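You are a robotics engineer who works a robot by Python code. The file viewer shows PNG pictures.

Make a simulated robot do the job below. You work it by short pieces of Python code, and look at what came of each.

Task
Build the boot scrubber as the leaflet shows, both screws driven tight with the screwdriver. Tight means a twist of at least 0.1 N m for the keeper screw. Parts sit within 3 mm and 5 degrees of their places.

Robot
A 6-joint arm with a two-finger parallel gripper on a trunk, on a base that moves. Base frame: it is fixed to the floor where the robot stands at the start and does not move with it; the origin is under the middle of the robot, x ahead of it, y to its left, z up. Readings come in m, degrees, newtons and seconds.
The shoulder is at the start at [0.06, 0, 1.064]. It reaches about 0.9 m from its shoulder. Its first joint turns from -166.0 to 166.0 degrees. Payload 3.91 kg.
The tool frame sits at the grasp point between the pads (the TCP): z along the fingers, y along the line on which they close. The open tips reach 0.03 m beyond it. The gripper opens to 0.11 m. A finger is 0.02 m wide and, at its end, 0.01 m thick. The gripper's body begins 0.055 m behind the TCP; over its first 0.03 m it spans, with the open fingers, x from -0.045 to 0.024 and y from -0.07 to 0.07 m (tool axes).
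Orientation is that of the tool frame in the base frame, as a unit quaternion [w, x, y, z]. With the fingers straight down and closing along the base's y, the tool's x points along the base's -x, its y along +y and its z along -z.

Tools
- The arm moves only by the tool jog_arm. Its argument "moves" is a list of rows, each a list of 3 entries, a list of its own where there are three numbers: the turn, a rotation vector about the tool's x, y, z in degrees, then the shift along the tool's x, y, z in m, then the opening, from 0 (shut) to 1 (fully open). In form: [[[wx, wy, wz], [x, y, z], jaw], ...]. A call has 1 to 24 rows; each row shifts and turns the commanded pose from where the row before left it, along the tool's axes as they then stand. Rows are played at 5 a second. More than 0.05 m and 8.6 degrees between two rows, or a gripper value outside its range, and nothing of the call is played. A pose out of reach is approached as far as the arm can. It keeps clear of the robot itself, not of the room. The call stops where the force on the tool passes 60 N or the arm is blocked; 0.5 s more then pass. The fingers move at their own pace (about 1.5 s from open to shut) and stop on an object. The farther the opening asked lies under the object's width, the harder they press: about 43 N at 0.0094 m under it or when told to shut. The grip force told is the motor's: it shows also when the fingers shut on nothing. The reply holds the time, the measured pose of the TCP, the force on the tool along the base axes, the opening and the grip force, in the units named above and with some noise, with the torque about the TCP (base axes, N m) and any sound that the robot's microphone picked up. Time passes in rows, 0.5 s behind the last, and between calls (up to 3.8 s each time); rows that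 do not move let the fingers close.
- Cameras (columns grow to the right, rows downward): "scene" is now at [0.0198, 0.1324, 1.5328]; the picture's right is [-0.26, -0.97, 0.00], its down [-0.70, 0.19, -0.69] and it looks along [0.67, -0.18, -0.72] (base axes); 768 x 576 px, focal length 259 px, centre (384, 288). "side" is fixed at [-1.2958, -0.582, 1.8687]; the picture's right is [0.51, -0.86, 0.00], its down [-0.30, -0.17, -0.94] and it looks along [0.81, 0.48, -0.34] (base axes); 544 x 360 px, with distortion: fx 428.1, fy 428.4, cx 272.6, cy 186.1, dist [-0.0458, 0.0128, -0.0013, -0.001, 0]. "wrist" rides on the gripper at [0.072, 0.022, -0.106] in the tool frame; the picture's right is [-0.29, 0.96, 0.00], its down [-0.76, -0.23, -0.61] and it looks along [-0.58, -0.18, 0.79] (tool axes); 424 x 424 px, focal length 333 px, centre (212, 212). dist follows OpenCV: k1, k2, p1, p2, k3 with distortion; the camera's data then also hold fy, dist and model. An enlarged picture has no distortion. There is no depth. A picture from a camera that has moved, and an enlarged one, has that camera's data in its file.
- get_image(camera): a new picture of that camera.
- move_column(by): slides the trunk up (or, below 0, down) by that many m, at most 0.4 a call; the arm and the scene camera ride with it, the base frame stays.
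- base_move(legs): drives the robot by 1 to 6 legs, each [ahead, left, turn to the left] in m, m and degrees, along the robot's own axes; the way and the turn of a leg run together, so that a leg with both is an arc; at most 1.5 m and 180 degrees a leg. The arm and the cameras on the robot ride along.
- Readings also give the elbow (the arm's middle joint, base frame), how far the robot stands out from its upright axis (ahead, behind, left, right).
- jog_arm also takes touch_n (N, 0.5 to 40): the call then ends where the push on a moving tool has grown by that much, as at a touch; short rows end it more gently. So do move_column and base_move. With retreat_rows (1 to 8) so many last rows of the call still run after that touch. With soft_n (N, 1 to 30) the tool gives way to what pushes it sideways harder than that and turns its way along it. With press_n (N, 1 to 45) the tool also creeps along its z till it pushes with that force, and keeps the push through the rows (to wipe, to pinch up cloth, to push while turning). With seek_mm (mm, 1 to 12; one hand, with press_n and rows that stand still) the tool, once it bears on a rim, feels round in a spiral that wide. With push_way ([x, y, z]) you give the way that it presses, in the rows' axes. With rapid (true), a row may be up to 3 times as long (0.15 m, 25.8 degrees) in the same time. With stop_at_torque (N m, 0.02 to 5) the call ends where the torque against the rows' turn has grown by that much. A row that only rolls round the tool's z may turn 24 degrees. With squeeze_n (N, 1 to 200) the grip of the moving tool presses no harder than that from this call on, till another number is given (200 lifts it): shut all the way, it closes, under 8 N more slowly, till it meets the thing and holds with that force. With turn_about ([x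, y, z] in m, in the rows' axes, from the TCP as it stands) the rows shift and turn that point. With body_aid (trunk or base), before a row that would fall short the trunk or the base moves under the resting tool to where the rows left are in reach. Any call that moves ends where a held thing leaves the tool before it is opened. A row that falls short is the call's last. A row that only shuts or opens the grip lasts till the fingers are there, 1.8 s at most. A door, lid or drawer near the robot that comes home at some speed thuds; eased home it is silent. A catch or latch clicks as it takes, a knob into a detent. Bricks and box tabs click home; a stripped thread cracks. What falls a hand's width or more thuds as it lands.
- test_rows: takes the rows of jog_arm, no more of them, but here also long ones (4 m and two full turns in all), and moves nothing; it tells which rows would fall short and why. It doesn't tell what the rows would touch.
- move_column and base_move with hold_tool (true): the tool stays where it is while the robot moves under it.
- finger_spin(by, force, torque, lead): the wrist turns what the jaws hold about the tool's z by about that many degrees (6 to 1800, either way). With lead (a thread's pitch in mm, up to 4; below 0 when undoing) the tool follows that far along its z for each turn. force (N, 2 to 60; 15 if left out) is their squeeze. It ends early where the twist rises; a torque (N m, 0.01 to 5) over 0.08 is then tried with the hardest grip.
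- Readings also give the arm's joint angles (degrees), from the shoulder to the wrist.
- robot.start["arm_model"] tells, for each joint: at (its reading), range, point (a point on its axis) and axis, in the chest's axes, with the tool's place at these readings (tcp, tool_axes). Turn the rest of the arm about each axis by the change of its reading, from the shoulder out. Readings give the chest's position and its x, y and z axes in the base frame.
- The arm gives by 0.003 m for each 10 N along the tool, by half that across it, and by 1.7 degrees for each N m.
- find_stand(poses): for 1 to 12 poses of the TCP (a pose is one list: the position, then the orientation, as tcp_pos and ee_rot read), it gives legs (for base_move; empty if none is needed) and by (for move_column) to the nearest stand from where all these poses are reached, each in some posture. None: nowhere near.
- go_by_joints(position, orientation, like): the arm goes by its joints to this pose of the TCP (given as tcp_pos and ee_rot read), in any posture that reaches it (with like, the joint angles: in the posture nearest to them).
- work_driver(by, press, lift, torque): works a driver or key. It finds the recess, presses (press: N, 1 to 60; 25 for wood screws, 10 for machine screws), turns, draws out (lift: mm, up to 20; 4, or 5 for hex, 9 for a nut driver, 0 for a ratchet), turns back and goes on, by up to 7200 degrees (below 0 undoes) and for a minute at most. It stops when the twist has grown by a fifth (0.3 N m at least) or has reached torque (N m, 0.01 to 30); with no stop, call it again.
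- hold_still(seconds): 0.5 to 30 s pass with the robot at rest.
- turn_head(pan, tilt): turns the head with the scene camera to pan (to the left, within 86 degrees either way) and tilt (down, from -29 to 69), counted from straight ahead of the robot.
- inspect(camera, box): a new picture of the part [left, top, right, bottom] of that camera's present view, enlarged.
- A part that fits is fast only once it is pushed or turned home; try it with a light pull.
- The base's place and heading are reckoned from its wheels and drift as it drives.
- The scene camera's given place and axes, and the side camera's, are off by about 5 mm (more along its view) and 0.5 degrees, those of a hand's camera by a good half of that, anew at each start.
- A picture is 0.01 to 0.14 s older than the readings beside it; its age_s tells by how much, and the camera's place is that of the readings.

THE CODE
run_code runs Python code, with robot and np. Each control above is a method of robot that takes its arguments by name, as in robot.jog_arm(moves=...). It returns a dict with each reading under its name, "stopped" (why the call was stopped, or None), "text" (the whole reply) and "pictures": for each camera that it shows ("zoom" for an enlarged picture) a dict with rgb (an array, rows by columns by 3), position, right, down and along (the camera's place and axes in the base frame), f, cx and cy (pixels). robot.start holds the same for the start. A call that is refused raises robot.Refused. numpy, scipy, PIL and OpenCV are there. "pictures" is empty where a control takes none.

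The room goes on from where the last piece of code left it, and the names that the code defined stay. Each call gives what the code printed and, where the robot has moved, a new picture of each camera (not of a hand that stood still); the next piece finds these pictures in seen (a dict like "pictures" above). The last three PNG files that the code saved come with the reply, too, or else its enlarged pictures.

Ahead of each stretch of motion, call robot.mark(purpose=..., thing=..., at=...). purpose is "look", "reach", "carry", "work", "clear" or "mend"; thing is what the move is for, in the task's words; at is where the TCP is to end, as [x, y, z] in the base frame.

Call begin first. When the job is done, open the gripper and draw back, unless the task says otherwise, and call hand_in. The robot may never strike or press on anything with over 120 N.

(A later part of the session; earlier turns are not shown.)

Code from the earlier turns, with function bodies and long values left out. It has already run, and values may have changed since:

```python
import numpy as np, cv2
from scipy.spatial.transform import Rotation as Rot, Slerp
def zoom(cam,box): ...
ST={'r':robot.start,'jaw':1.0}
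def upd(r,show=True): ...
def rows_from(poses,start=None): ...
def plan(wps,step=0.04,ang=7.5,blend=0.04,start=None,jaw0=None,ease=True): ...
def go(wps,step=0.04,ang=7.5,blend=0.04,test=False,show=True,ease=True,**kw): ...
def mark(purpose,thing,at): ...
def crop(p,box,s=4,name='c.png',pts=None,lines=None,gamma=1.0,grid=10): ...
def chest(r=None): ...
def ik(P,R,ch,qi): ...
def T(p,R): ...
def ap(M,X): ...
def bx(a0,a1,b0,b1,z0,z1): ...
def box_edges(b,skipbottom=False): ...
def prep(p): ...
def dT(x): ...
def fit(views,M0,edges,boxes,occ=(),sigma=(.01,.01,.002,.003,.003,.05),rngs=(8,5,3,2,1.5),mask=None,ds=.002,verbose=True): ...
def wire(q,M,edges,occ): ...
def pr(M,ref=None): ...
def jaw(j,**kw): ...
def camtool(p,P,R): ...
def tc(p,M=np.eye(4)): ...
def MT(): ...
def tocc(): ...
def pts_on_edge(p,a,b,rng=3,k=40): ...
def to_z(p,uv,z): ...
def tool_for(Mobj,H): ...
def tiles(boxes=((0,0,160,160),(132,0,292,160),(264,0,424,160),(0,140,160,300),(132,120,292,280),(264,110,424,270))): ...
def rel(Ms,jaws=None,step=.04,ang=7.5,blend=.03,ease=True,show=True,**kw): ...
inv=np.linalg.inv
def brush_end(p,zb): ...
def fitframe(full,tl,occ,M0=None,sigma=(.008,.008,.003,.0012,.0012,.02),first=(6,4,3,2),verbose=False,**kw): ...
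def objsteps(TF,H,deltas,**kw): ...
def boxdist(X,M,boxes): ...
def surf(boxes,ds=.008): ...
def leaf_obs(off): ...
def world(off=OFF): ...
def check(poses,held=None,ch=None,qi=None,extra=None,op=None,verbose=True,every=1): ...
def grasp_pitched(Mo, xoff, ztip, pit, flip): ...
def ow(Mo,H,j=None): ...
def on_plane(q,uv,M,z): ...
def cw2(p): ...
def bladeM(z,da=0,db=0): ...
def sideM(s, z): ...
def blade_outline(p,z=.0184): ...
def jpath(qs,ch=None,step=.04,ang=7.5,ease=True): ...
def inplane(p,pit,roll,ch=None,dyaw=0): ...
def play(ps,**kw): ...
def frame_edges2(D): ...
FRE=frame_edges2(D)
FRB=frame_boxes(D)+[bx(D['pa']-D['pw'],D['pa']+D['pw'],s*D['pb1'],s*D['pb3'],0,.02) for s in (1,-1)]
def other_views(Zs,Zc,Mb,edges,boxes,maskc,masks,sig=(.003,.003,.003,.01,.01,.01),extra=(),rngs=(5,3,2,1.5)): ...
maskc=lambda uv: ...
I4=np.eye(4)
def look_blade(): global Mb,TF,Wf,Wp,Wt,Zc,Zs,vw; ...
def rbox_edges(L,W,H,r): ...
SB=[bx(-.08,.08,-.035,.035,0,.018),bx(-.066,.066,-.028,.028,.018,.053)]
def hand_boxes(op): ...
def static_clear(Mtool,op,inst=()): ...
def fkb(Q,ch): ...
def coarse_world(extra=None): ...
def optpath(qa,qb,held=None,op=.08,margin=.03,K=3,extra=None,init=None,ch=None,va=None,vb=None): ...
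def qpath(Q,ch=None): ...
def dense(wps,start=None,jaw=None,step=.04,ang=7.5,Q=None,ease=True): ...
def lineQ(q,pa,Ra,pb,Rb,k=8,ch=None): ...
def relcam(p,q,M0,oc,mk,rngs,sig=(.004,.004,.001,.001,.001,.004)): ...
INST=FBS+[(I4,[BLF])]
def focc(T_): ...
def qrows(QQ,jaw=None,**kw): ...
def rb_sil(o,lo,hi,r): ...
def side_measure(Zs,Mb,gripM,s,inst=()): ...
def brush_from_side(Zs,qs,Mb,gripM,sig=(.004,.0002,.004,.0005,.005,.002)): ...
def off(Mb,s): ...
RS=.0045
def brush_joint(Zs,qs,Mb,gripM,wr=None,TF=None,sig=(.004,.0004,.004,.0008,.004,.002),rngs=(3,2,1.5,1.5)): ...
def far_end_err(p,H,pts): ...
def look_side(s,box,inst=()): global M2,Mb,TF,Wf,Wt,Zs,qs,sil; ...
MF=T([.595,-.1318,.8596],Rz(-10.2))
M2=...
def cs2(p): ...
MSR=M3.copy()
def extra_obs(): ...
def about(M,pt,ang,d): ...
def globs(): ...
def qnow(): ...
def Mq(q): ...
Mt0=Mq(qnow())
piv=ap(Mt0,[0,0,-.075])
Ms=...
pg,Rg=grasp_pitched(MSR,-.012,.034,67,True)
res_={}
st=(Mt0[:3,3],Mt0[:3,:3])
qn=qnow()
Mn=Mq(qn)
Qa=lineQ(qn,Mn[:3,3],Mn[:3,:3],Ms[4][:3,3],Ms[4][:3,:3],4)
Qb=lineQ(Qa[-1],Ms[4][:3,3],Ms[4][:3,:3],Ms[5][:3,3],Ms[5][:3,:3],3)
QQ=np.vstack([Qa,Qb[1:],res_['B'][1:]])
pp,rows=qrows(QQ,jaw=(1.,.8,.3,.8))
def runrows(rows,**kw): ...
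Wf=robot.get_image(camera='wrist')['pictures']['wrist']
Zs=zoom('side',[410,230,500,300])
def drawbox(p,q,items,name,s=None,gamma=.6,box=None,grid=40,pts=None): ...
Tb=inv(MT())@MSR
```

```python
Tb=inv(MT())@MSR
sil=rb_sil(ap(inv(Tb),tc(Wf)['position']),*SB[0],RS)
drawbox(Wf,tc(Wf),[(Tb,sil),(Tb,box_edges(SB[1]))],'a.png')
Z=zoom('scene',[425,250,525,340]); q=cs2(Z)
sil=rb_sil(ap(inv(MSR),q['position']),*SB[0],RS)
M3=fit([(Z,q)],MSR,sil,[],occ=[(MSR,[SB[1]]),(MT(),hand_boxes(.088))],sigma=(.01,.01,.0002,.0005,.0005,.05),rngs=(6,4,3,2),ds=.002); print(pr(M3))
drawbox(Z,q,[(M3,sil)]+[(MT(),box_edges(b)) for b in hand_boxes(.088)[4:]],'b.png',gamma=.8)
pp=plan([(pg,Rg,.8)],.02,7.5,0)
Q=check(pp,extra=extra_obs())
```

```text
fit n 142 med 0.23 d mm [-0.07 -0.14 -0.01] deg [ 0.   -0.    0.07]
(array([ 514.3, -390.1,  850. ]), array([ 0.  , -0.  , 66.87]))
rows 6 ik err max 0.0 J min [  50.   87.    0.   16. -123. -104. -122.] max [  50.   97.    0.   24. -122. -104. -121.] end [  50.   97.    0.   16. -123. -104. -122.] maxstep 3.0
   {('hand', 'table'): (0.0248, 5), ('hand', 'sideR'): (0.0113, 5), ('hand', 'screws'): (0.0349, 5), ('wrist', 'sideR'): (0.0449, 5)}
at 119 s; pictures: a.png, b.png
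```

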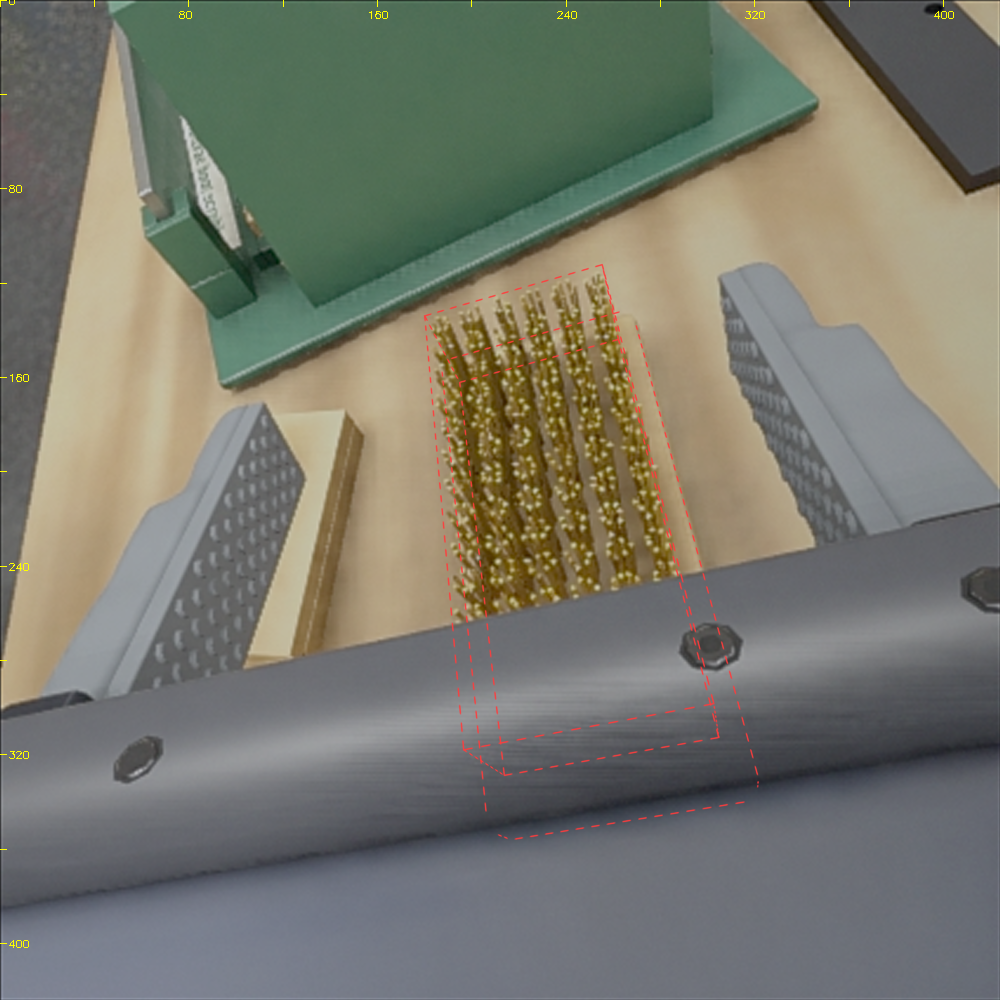

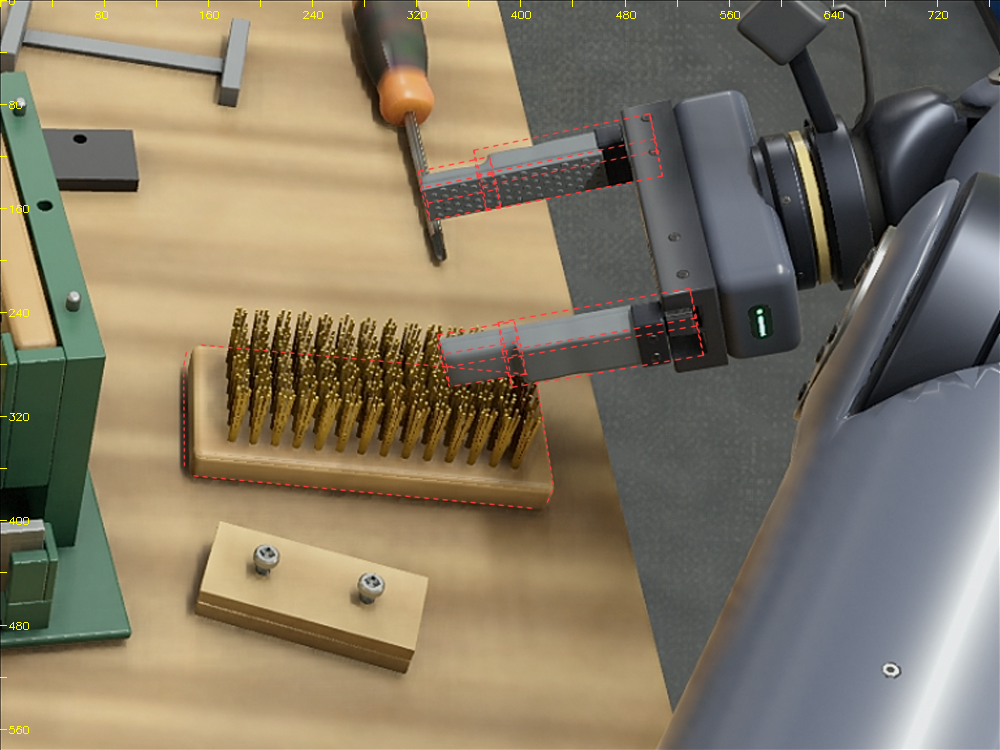

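```python
KEEP={}
KEEP['KL']=zoom('scene',[300,275,370,330]); KEEP['KR']=zoom('scene',[380,245,450,300]); KEEP['SC']=zoom('scene',[430,305,480,340]); KEEP['SD']=zoom('scene',[435,238,495,285]); KEEP['FR']=zoom('scene',[335,250,445,335])
KEEP['sideR']=zoom('side',[390,220,460,270])
MSR=M3.copy(); pg,Rg=grasp_pitched(MSR,-.012,.034,67,True)
r=go([(pg,Rg,.75)],step=.02)
Wf=robot.get_image(camera='wrist')['pictures']['wrist']
Tb=inv(MT())@MSR
sil=rb_sil(ap(inv(Tb),tc(Wf)['position']),*SB[0],RS)
drawbox(Wf,tc(Wf),[(Tb,sil),(Tb,box_edges(SB[1]))],'a.png')
print(pr(Tb))
```

```text
t 120.3 tcp [0.4978, -0.4287, 0.8952] rpy [   0.2   67.1 -112.8] F [-0.3, 0.1, -0.2] T [0.0, -0.02, -0.05] open 0.0834 grip 0.1 stopped None
   J [50.3, 97.6, 0.0, 13.5, -122.4, -104.9, -121.3] base [-0.0586, -0.0805, -0.4] chest z 1.1428
   > joints allow a turn about the tool's z of: [290.0, -50.0]
(array([-25.3,   0. ,  56.3]), array([179.93, -67.05,   0.17]))
at 120 s; pictures: scene, wrist, side, a.png
```

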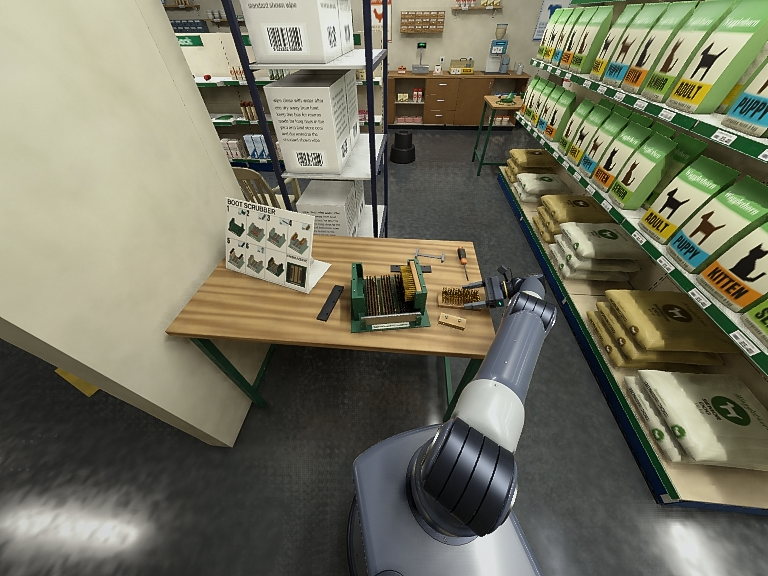

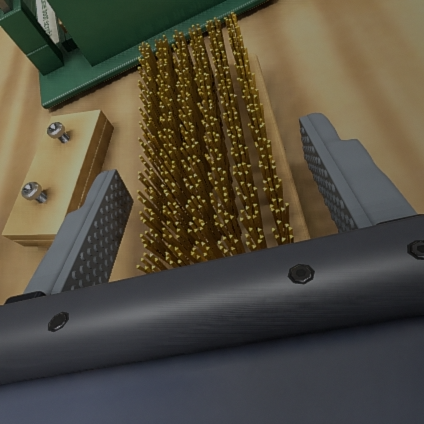

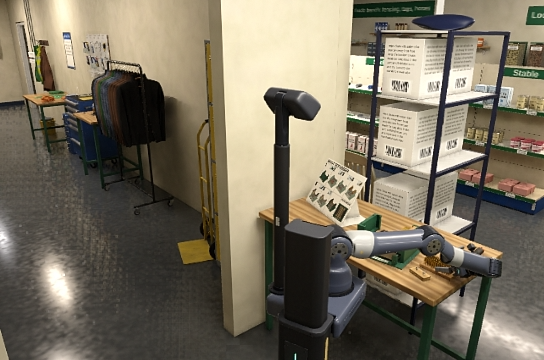

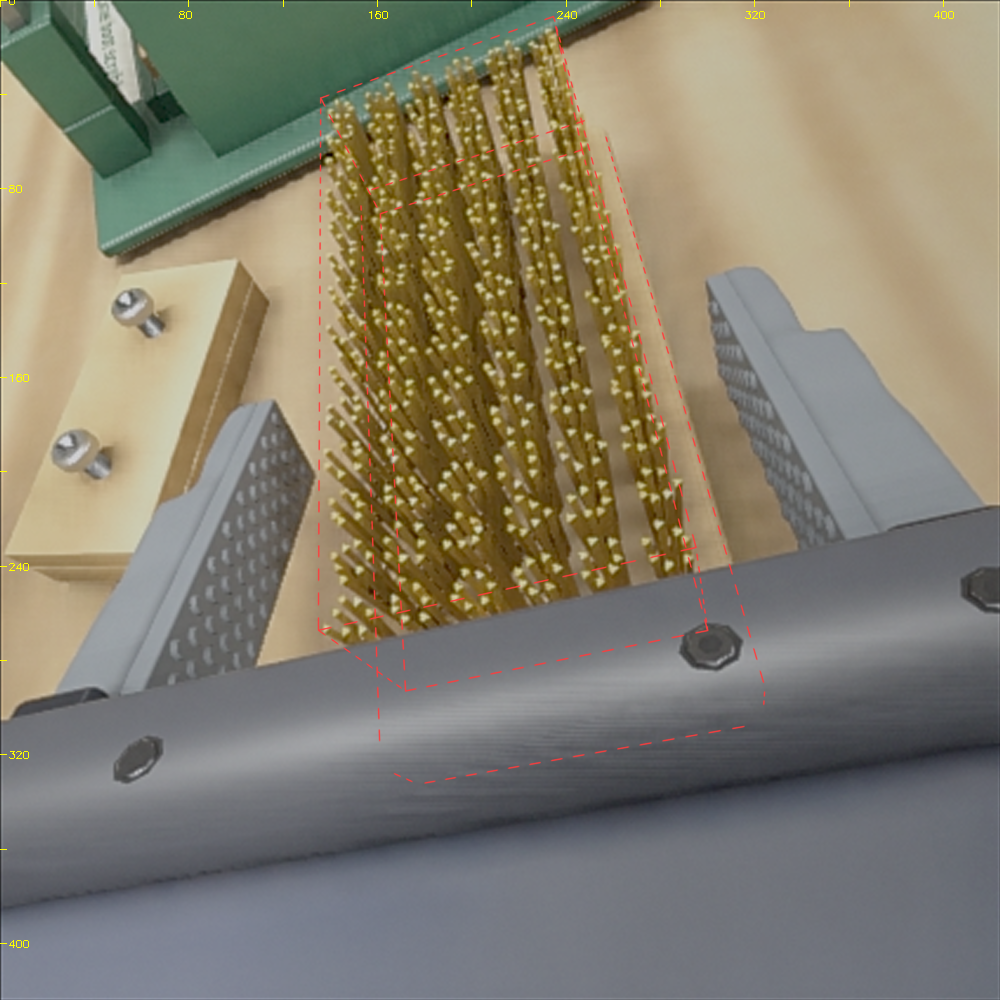

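```python
KEEP['SCw']=zoom('wrist',[0,100,120,220]); KEEP['SCw_M']=MT()
r=jaw(.35)
Z=zoom('scene',[425,270,505,335]); q=cs2(Z)
sil=rb_sil(ap(inv(MSR),q['position']),*SB[0],RS)
M3=fit([(Z,q)],MSR,sil,[],occ=[(MSR,[SB[1]]),(MT(),hand_boxes(.056))],sigma=(.01,.01,.0002,.0005,.0005,.05),rngs=(6,4,3,2),ds=.002); print(pr(M3))
drawbox(Z,q,[(M3,sil)]+[(MT(),box_edges(b)) for b in hand_boxes(.056)[4:]],'b.png',gamma=.8)
print(pr(inv(MT())@M3), pr(inv(Mq(qnow()))@M3))
Wf=robot.get_image(camera='wrist')['pictures']['wrist']
Tb=inv(MT())@M3
drawbox(Wf,tc(Wf),[(Tb,rb_sil(ap(inv(Tb),tc(Wf)['position']),*SB[0],RS)),(Tb,box_edges(SB[1]))],'a.png')
crop(KEEP['SCw'],(0,0,424,424),2.3,'c.png')
```

```text
t 121.3 tcp [0.4975, -0.4289, 0.8953] rpy [  -0.2   67.  -113.5] F [-0.5, 0.4, 0.3] T [-0.01, -0.03, -0.01] open 0.0557 grip 43.4 stopped None
   J [50.4, 97.6, 0.0, 13.5, -122.3, -104.9, -121.1] base [-0.0586, -0.0805, -0.4] chest z 1.1428
   > mean force: [0.08, -0.29, 0.22]
   > joints allow a turn about the tool's z of: [290.0, -50.0]
fit n 112 med 0.15 d mm [ 1.81  0.92 -0.01] deg [ 0.   -0.   -0.11]
(array([ 514.2, -388. ,  850. ]), array([ 0.  , -0.  , 66.76]))
(array([-24.5,  -0.8,  58.3]), array([-179.88,  -67.02,   -0.22])) (array([-24. ,  -1.6,  58.2]), array([179.84, -67.17,   0.06]))
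at 121 s; pictures: scene, wrist, side, b.png, a.png, c.png
```

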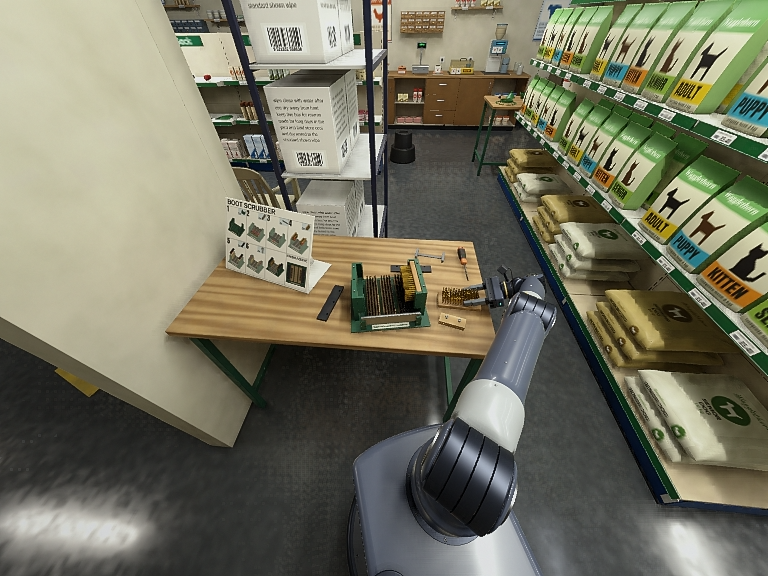

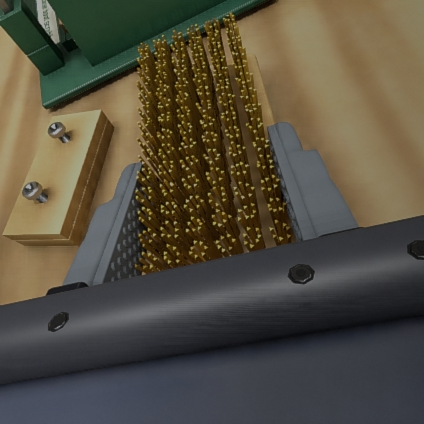

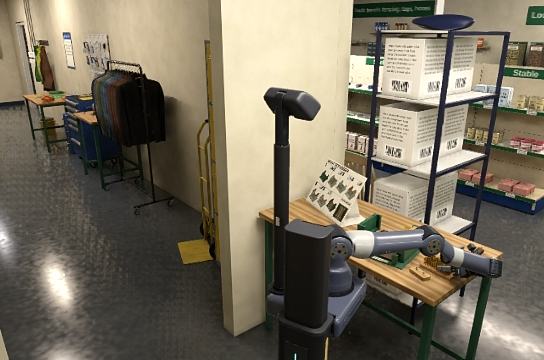

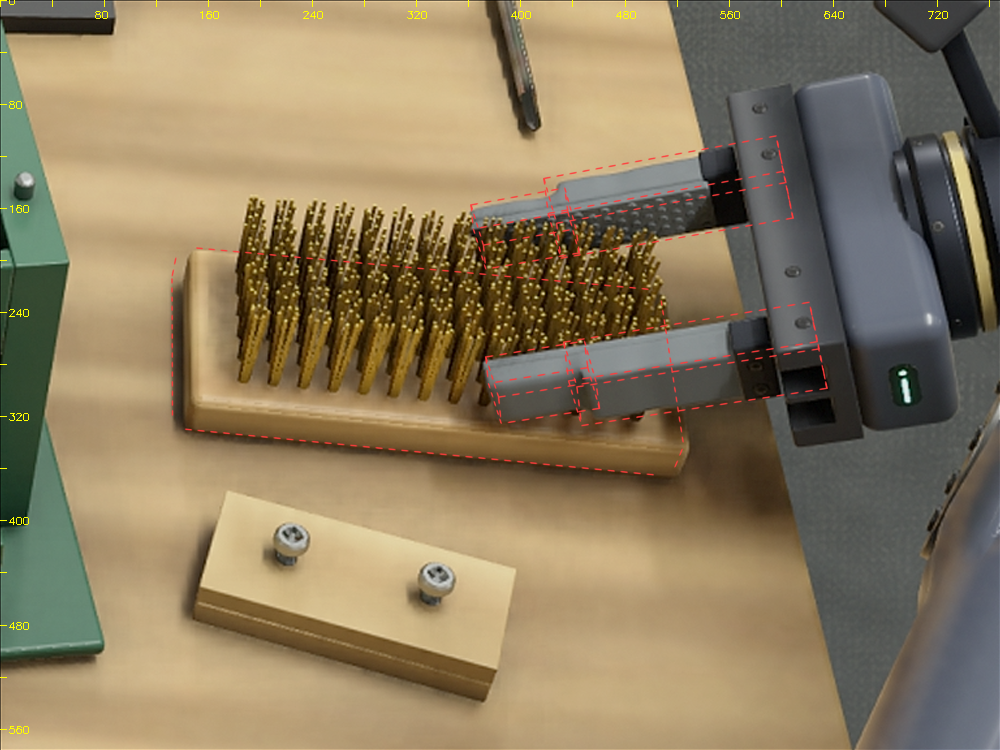

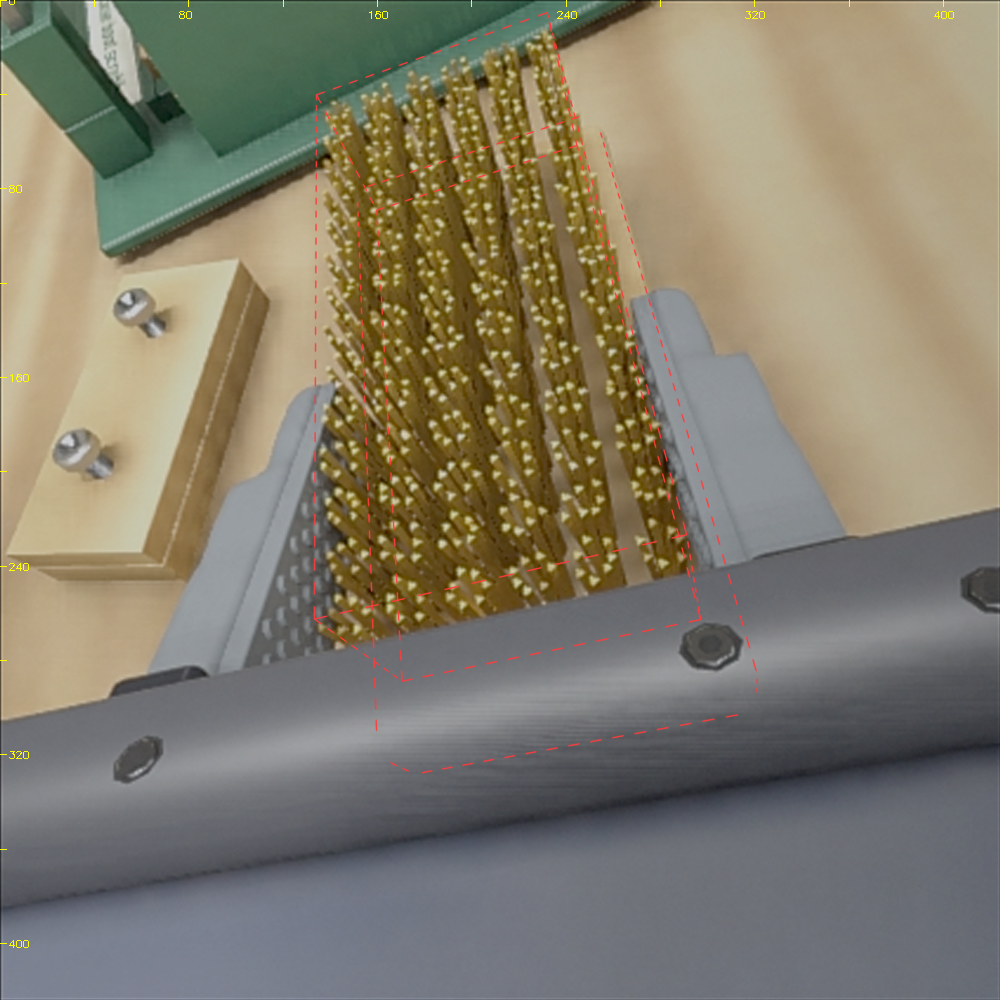

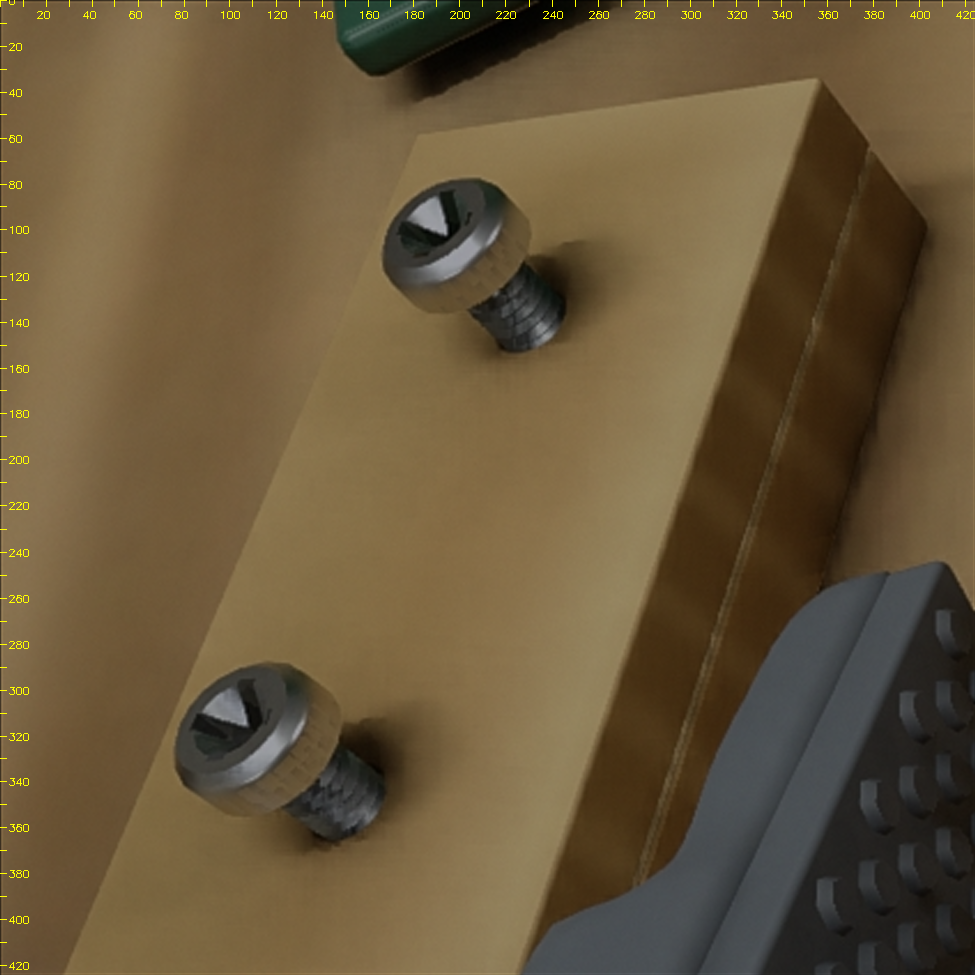

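```python
HS=T([-.0253,0,.0563],Rot.from_euler('xyz',[180,-67.05,0],degrees=True).as_matrix())
qn=qnow(); Mn=Mq(qn)
Qa=lineQ(qn,Mn[:3,3],Mn[:3,:3],Mn[:3,3]+[0,0,.05],Mn[:3,:3],4)
Mt1=MF@sideM(1,.16)@inv(HS); Mt2=MF@sideM(1,.129)@inv(HS)
qc=ik(Mt1[:3,3],Mt1[:3,:3],chest(),np.array([4,58,0,102,-19,-68,-83.]))[0]
Qm=optpath(Qa[-1],qc,held=(HS,SB),op=.06,margin=.04,extra={'screws':extra_obs()['screws']},va=np.array([0,0,1.]),vb=np.array([0,0,-1.]))
Qc=lineQ(qc,Mt1[:3,3],Mt1[:3,:3],Mt2[:3,3],Mt2[:3,:3],3)
QQ=np.vstack([Qa,Qm[1:],Qc[1:]])
pp,rows=qrows(QQ)
ex=extra_obs(); ex.pop('sideR')
Q=check(pp,held=(HS,SB),op=.056,extra=ex)
for p_,R_,j in pp[::2]: print(ap(inv(MF)@T(p_,R_)@HS,[0,0,0]).round(3))
```

```text
cost 2.82 {'leaf': 0.182, 'rack': 0.448, 'table': 0.049, 'wall': 0.691, 'frame': 0.021, 'self': 0.144, 'screws': 0.043}
rows 23 ik err max 0.0 J min [   3.   51.    0.   17. -122. -105. -121.] max [ 52.  94.   0. 106. -17. -71. -82.] end [  3.  59.   0. 104. -17. -74. -85.] maxstep 9.0
   {('hand', 'table'): (0.0434, 0), ('hand', 'frame'): (0.0151, 22), ('hand', 'blade'): (0.0495, 22), ('hand', 'inR'): (0.0222, 22), ('held', 'table'): (0.0189, 0), ('held', 'frame'): (0.0056, 22), ('held', 'screws'): (0.0371, 0)}
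[-0.033 -0.269  0.01 ]
[-0.036 -0.26   0.065]
[-0.041 -0.246  0.108]
[-0.046 -0.231  0.151]
[-0.051 -0.207  0.189]
[-0.057 -0.156  0.217]
[-0.061 -0.079  0.229]
[-0.055 -0.001  0.236]
[-0.037  0.072  0.239]
[-0.014  0.102  0.225]
[-0.     0.108  0.195]
[0.    0.108 0.164]
at 121 s; pictures: none, as the robot has not moved
```

```python
mark('carry','side brush',(MF@sideM(1,.083)@inv(HS))[:3,3].round(3).tolist())
r=runrows(rows)
print(off(inv(MF)@MT()@HS,1))
Zc=zoom('scene',[330,250,400,335]); Zs=zoom('side',[365,190,425,250])
```

```text
t 126.4 tcp [0.5641, -0.0591, 1.0224] rpy [-89.9  -0.1 103.1] F [-0.3, 0.2, -2.5] T [-0.04, 0.11, 0.0] open 0.0557 grip 43.4 stopped None
   J [3.0, 59.6, 0.0, 104.2, -17.2, -74.5, -85.3] base [-0.0586, -0.0805, -0.4] chest z 1.1437
   > joints allow a turn about the tool's z of: [250.0, -80.0]
(array([[ -1.6,   2.9, 127.9],
       [ -1.6,   4. , 127.7]]), array([0.04, 0.07, 0.4 ]))
at 126 s; pictures: scene, wrist, side, 410_zoom.png, 411_zoom.png
```

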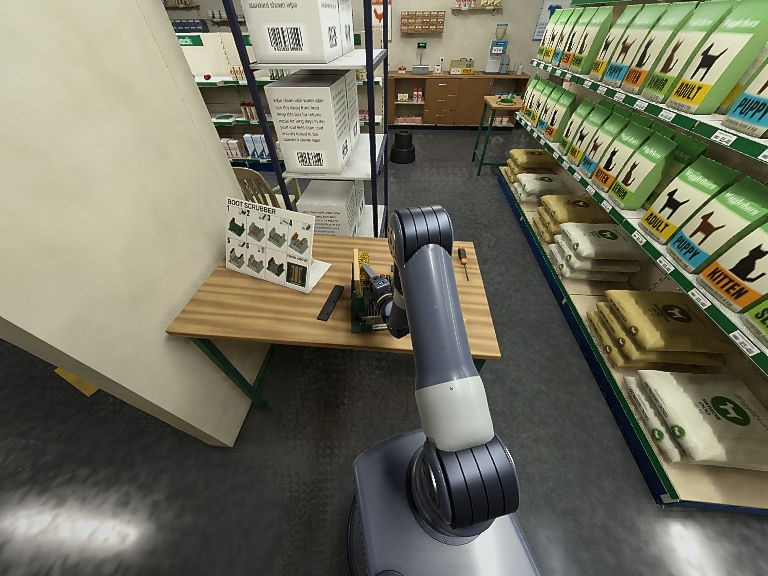

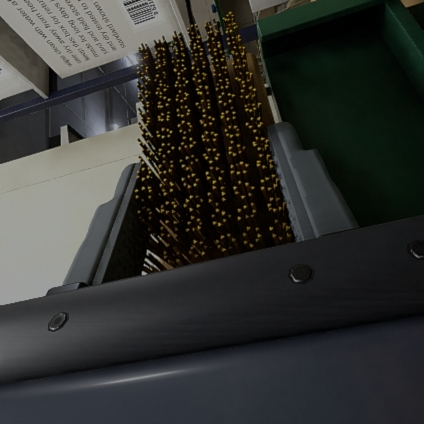

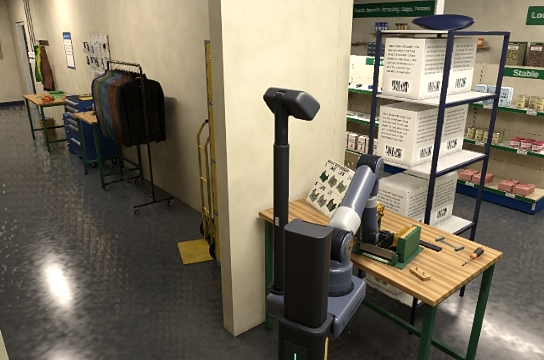

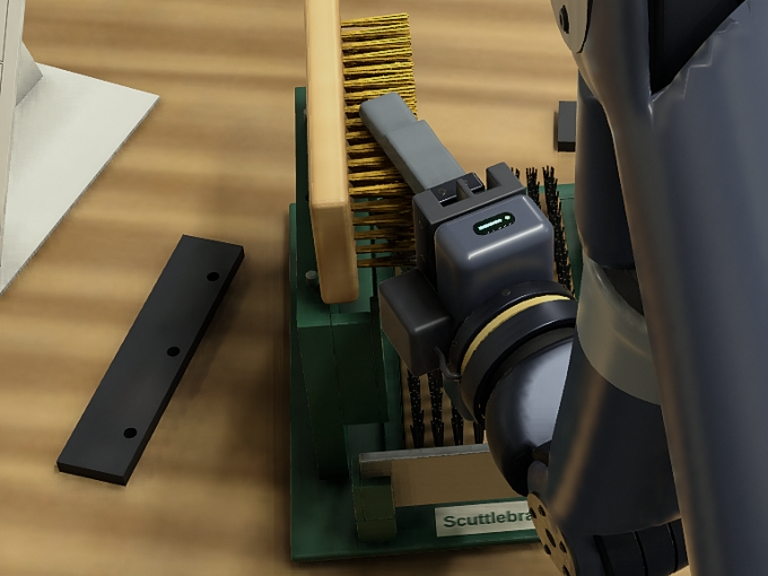

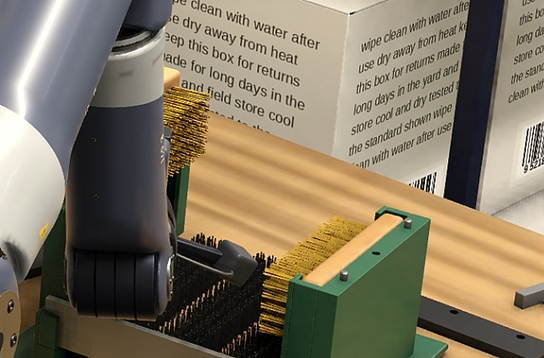

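```python
def look_left(box=(335,243,395,335)):
    global Zc,qc_,M2,sil
    Zc=zoom('scene',box); G=inv(MF)@MT(); Mb=G@HS
    oc=INST+[(Mb,SB),(G,hand_boxes(.06)),(G,[bx(-.06,.06,-.06,.06,-.3,-.1)]),(I4,[bx(-.3,.2,-.2,.03,.05,.5)])]
    qc_=relcam(Zc,cs2(Zc),MF,oc,None,(6,4,3,2,1.5))
    sil=rb_sil(ap(inv(Mb),qc_['position']),*SB[0],RS)
    M2=fit([(Zc,qc_)],Mb,sil,[],occ=[(Mb,[SB[1]]),(G,hand_boxes(.056)),(I4,FRB)],sigma=(.004,.0005,.004,.002,.004,.002),rngs=(8,5,3,2,1.5),ds=.001)
    print('kin',off(Mb,1)); print('cam',off(M2,1))
    L=wire(qc_,I4,FRE,[(I4,FRB),(M2,[SB[0]])]+oc[-3:])+wire(qc_,M2,sil,[(I4,FRB)])
    H_,W_=Zc['rgb'].shape[:2]
    crop(Zc,(220,0,480,400),2.7,'a.png',lines=L,gamma=.6,grid=20)
    crop(Zc,(220,0,480,400),2.7,'b.png',gamma=.6,grid=20)
look_left()
```

```text
fit n 585 med 0.42 d mm [-2.46  0.51  0.04] deg [ 0.09 -0.   -0.03]
fit n 292 med 0.28 d mm [ 0.5  -0.09 -1.12] deg [-0.02 -0.13 -0.03]
kin (array([[ -1.6,   2.9, 127.9],
       [ -1.6,   4. , 127.7]]), array([0.04, 0.07, 0.4 ]))
cam (array([[ -1.2,   4.2, 127.8],
       [ -1.2,   4.9, 127.6]]), array([0.02, 0.1 , 0.26]))
at 126 s; pictures: a.png, b.png
```

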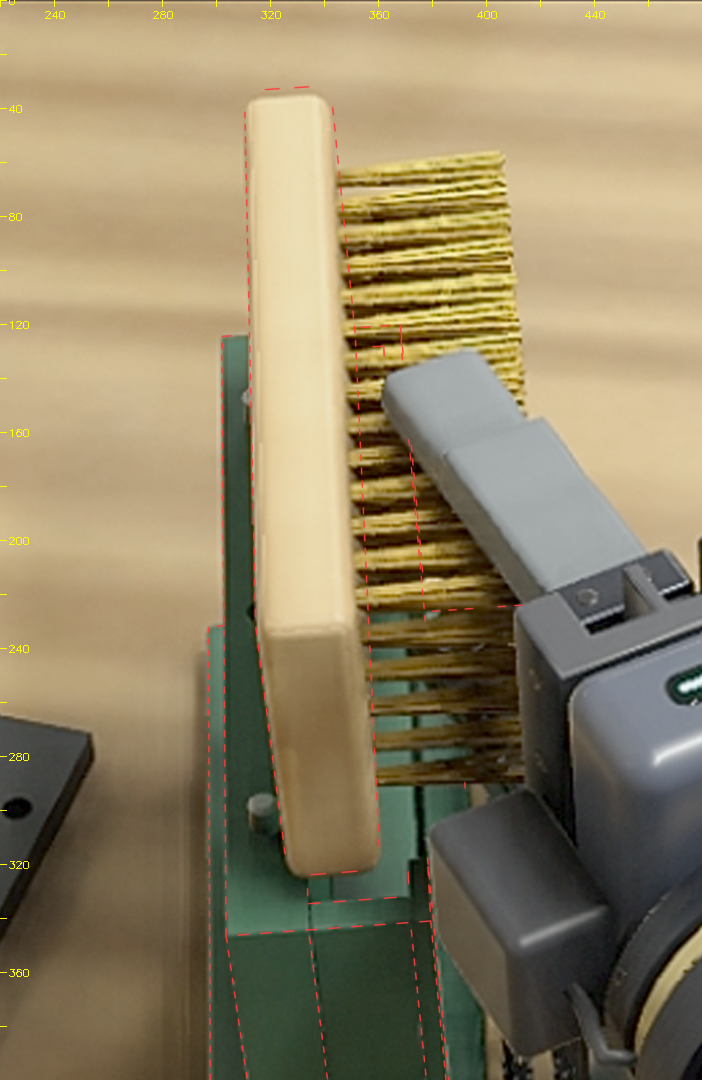

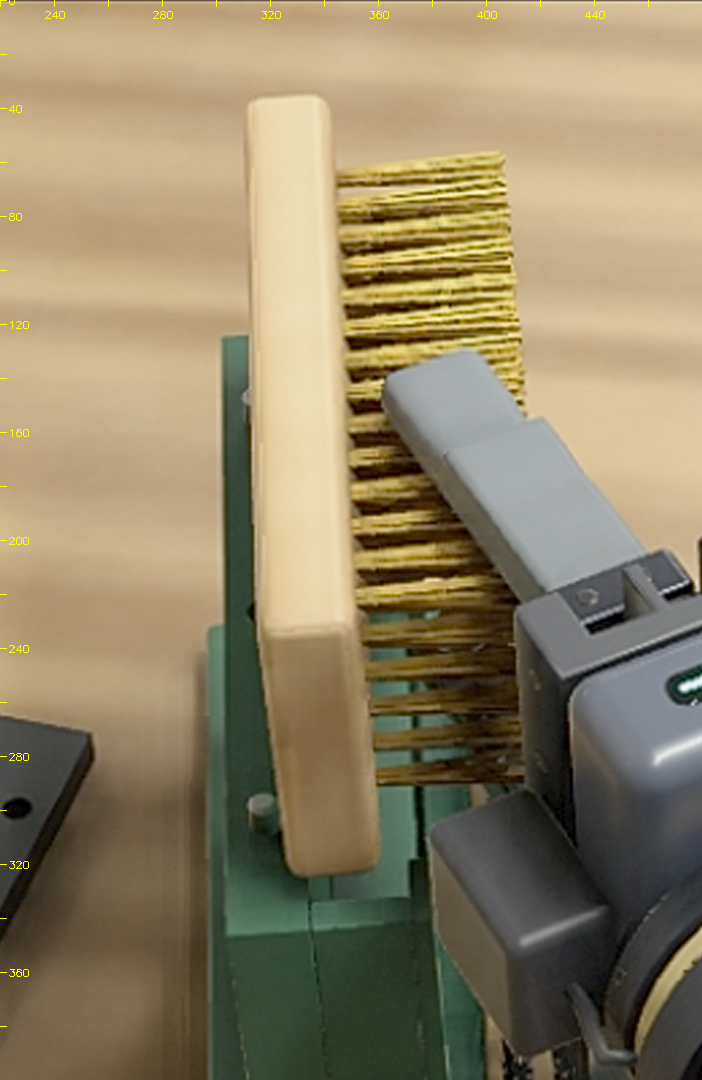

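```python
Mest=M2.copy(); Mest[:3,3]+=[-.0012,0,0]
def place_rows(Mest,H,targets):
    TF_=H@inv(Mest); pp=[]
    for Mg in targets:
        M=TF_@Mg@inv(H); pp.append((M[:3,3],M[:3,:3],ST['jaw']))
    return rows_from(pp,(np.zeros(3),np.eye(3)))
r=upd(robot.jog_arm(moves=place_rows(Mest,HS,[sideM(1,.127),sideM(1,.1245)]),touch_n=4))
look_left()
```

```text
t 127.2 tcp [0.5653, -0.064, 1.0197] rpy [-90.1   0.2 102.7] F [0.7, 0.0, -1.5] T [-0.01, 0.06, 0.0] open 0.0557 grip 43.3 stopped None
   J [3.5, 60.2, 0.0, 103.7, -17.1, -74.8, -85.6] base [-0.0586, -0.0805, -0.4] chest z 1.1437
   > joints allow a turn about the tool's z of: [250.0, -80.0]
fit n 636 med 0.43 d mm [-2.51  0.72  0.09] deg [0.14 0.   0.  ]
fit n 292 med 0.38 d mm [ 0.39 -0.03 -1.21] deg [-0.06 -0.37 -0.02]
kin (array([[  0.9,  -1.6, 124.9],
       [  0.9,  -1.6, 125.4]]), array([-0.19, -0.18, -0.01]))
cam (array([[  1.2,   0.1, 124.9],
       [  1.2,  -1. , 125.3]]), array([-0.24, -0.15, -0.38]))
at 127 s; pictures: scene, wrist, side, a.png, b.png
```

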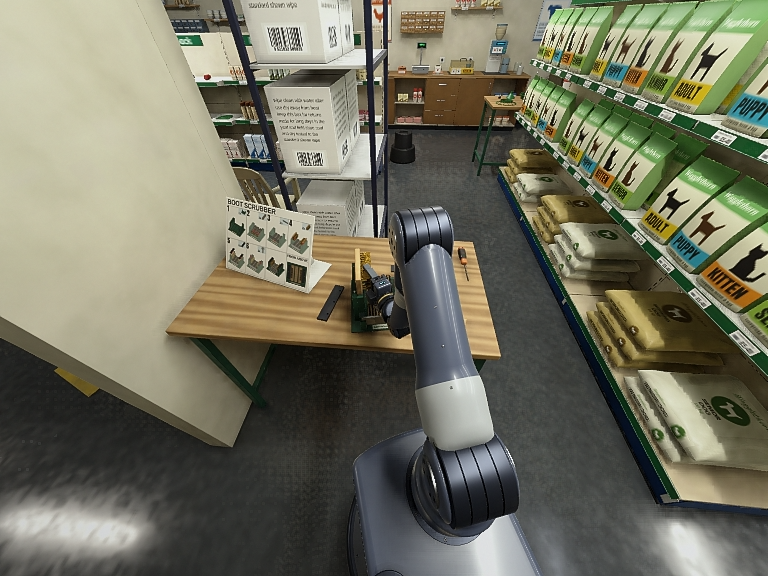

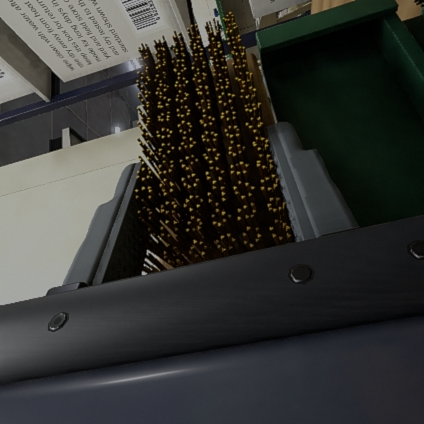

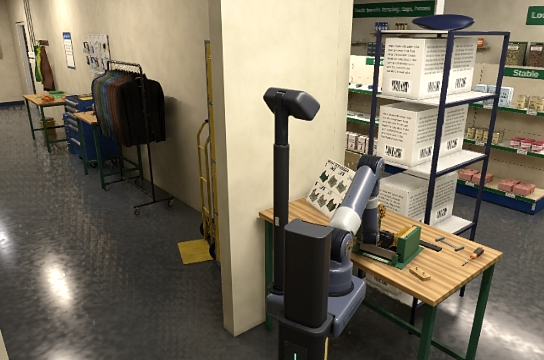

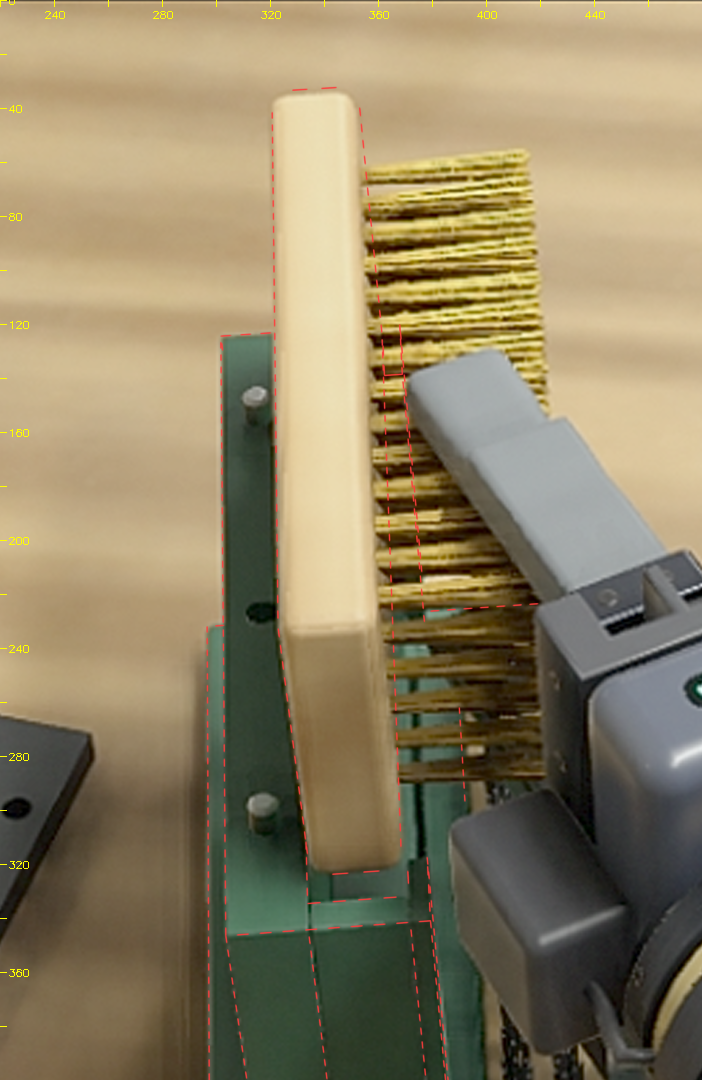

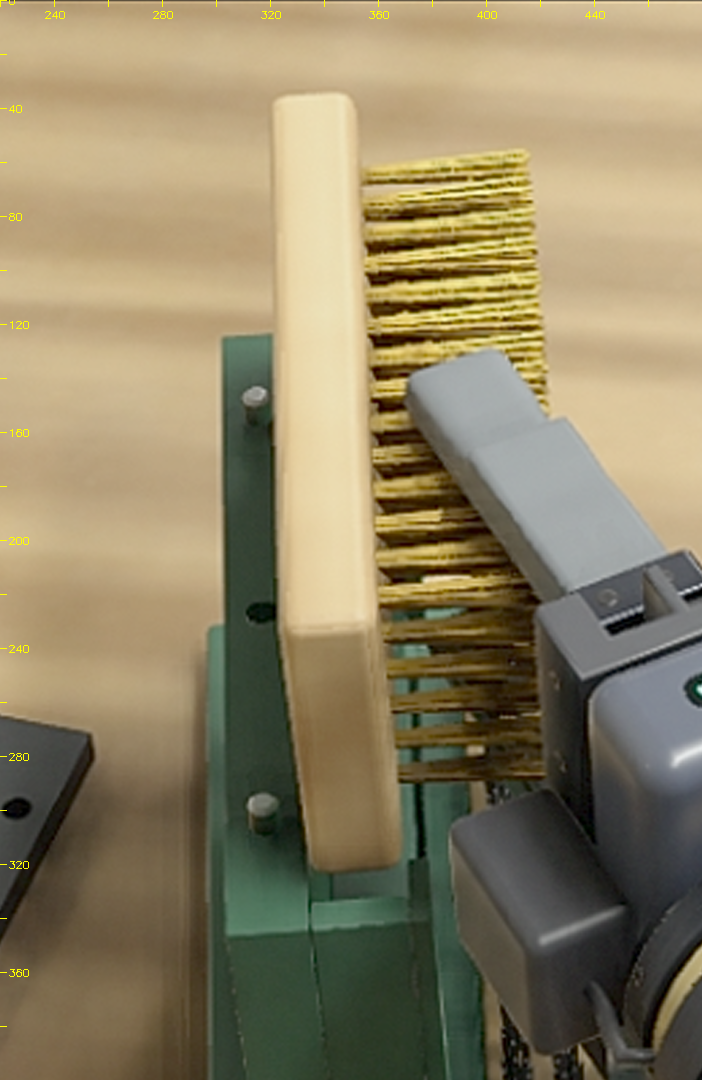

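```python
Mest=M2.copy(); Mest[:3,3]+=[-.0004,0.0002,0]
r=upd(robot.jog_arm(moves=place_rows(Mest,HS,[sideM(1,z) for z in (.124,.122,.120,.118,.115,.110,.103)]),touch_n=5))
print(off(inv(MF)@MT()@HS,1))
Zc=zoom('scene',(335,243,395,335))
```

```text
t 128.6 tcp [0.5653, -0.0633, 1.0177] rpy [-90.3   0.1 103.1] F [0.5, 0.9, -1.0] T [0.02, 0.04, 0.03] open 0.0557 grip 42.3 stopped stopped in row 4: the force on the tool changed by as much as was asked; the commanded pose now lies on the row's line, as far along as the tool got
   J [3.7, 60.6, 0.0, 103.7, -17.9, -75.2, -85.2] base [-0.0586, -0.0805, -0.4] chest z 1.1436
   > joints allow a turn about the tool's z of: [250.0, -80.0]
   > stopped in row 4: the force on the tool changed by as much as was asked; the commanded pose now lies on the row's line, as far along as the tool got
(array([[  0.5,  -1. , 122.9],
       [  0.5,   0.1, 123.7]]), array([ 0.03, -0.29,  0.4 ]))
at 129 s; pictures: scene, wrist, side, 418_zoom.png
```

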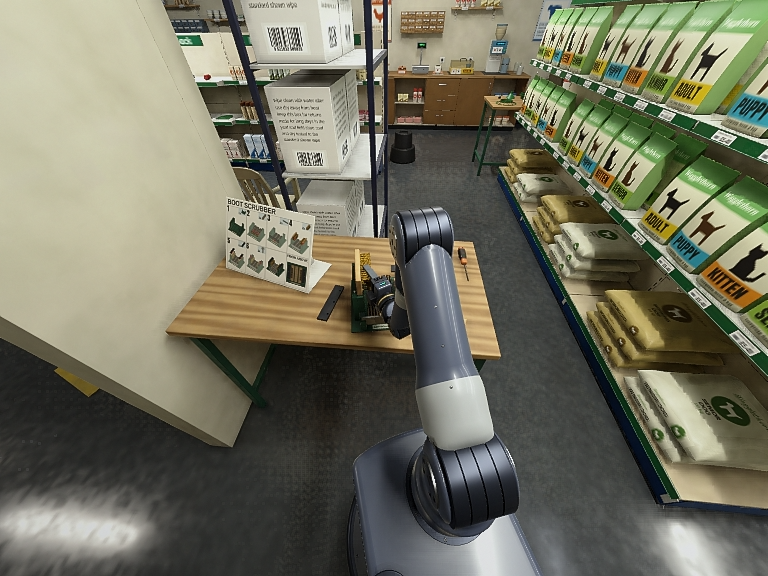

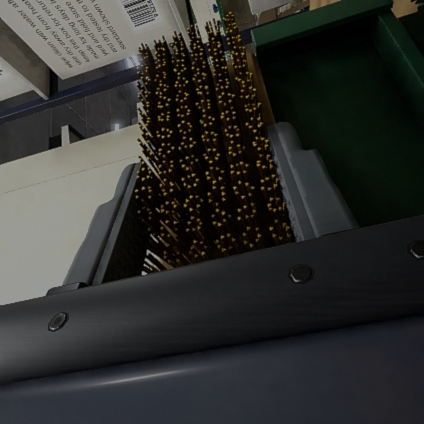

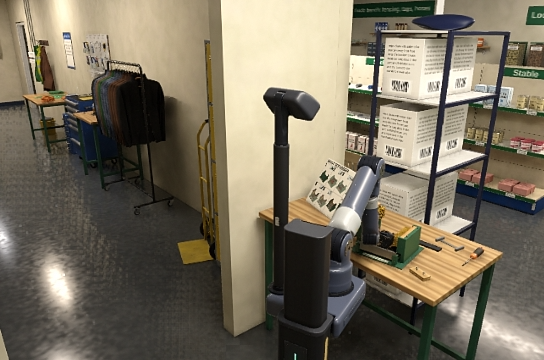

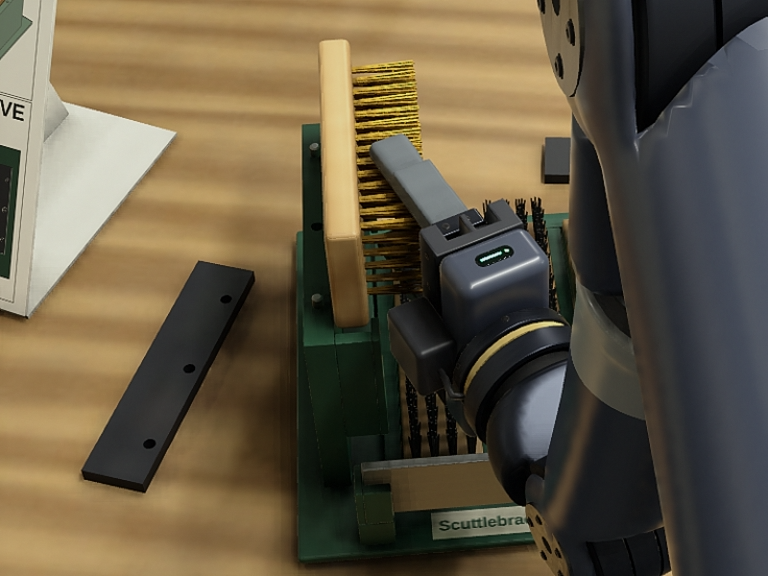

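```python
look_left()
Wz=zoom('wrist',[200,0,320,120])
TFk=inv(MT())@MF
sw=rb_sil(ap(inv(HS),tc(Wz)['position']),*SB[0],RS)
L=wire(tc(Wz),TFk,FRE,[(TFk,FRB)])+wire(tc(Wz),HS,sw,[])
crop(Wz,(0,0,424,424),2.3,'a.png',lines=L,gamma=.45,grid=20)
crop(Wz,(0,0,424,424),2.3,'c.png',gamma=.45,grid=20)
```

```text
fit n 636 med 0.46 d mm [-2.16  0.52 -0.1 ] deg [ 0.08 -0.   -0.01]
fit n 325 med 0.23 d mm [-3.58 -0.04 -1.28] deg [0.04 0.22 0.02]
kin (array([[  0.5,  -1. , 122.9],
       [  0.5,   0.1, 123.7]]), array([ 0.03, -0.29,  0.4 ]))
cam (array([[ -3. ,  -0.1, 122.8],
       [ -3. ,   1.7, 123.7]]), array([ 0.06, -0.31,  0.62]))
at 129 s; pictures: b.png, a.png, c.png
```

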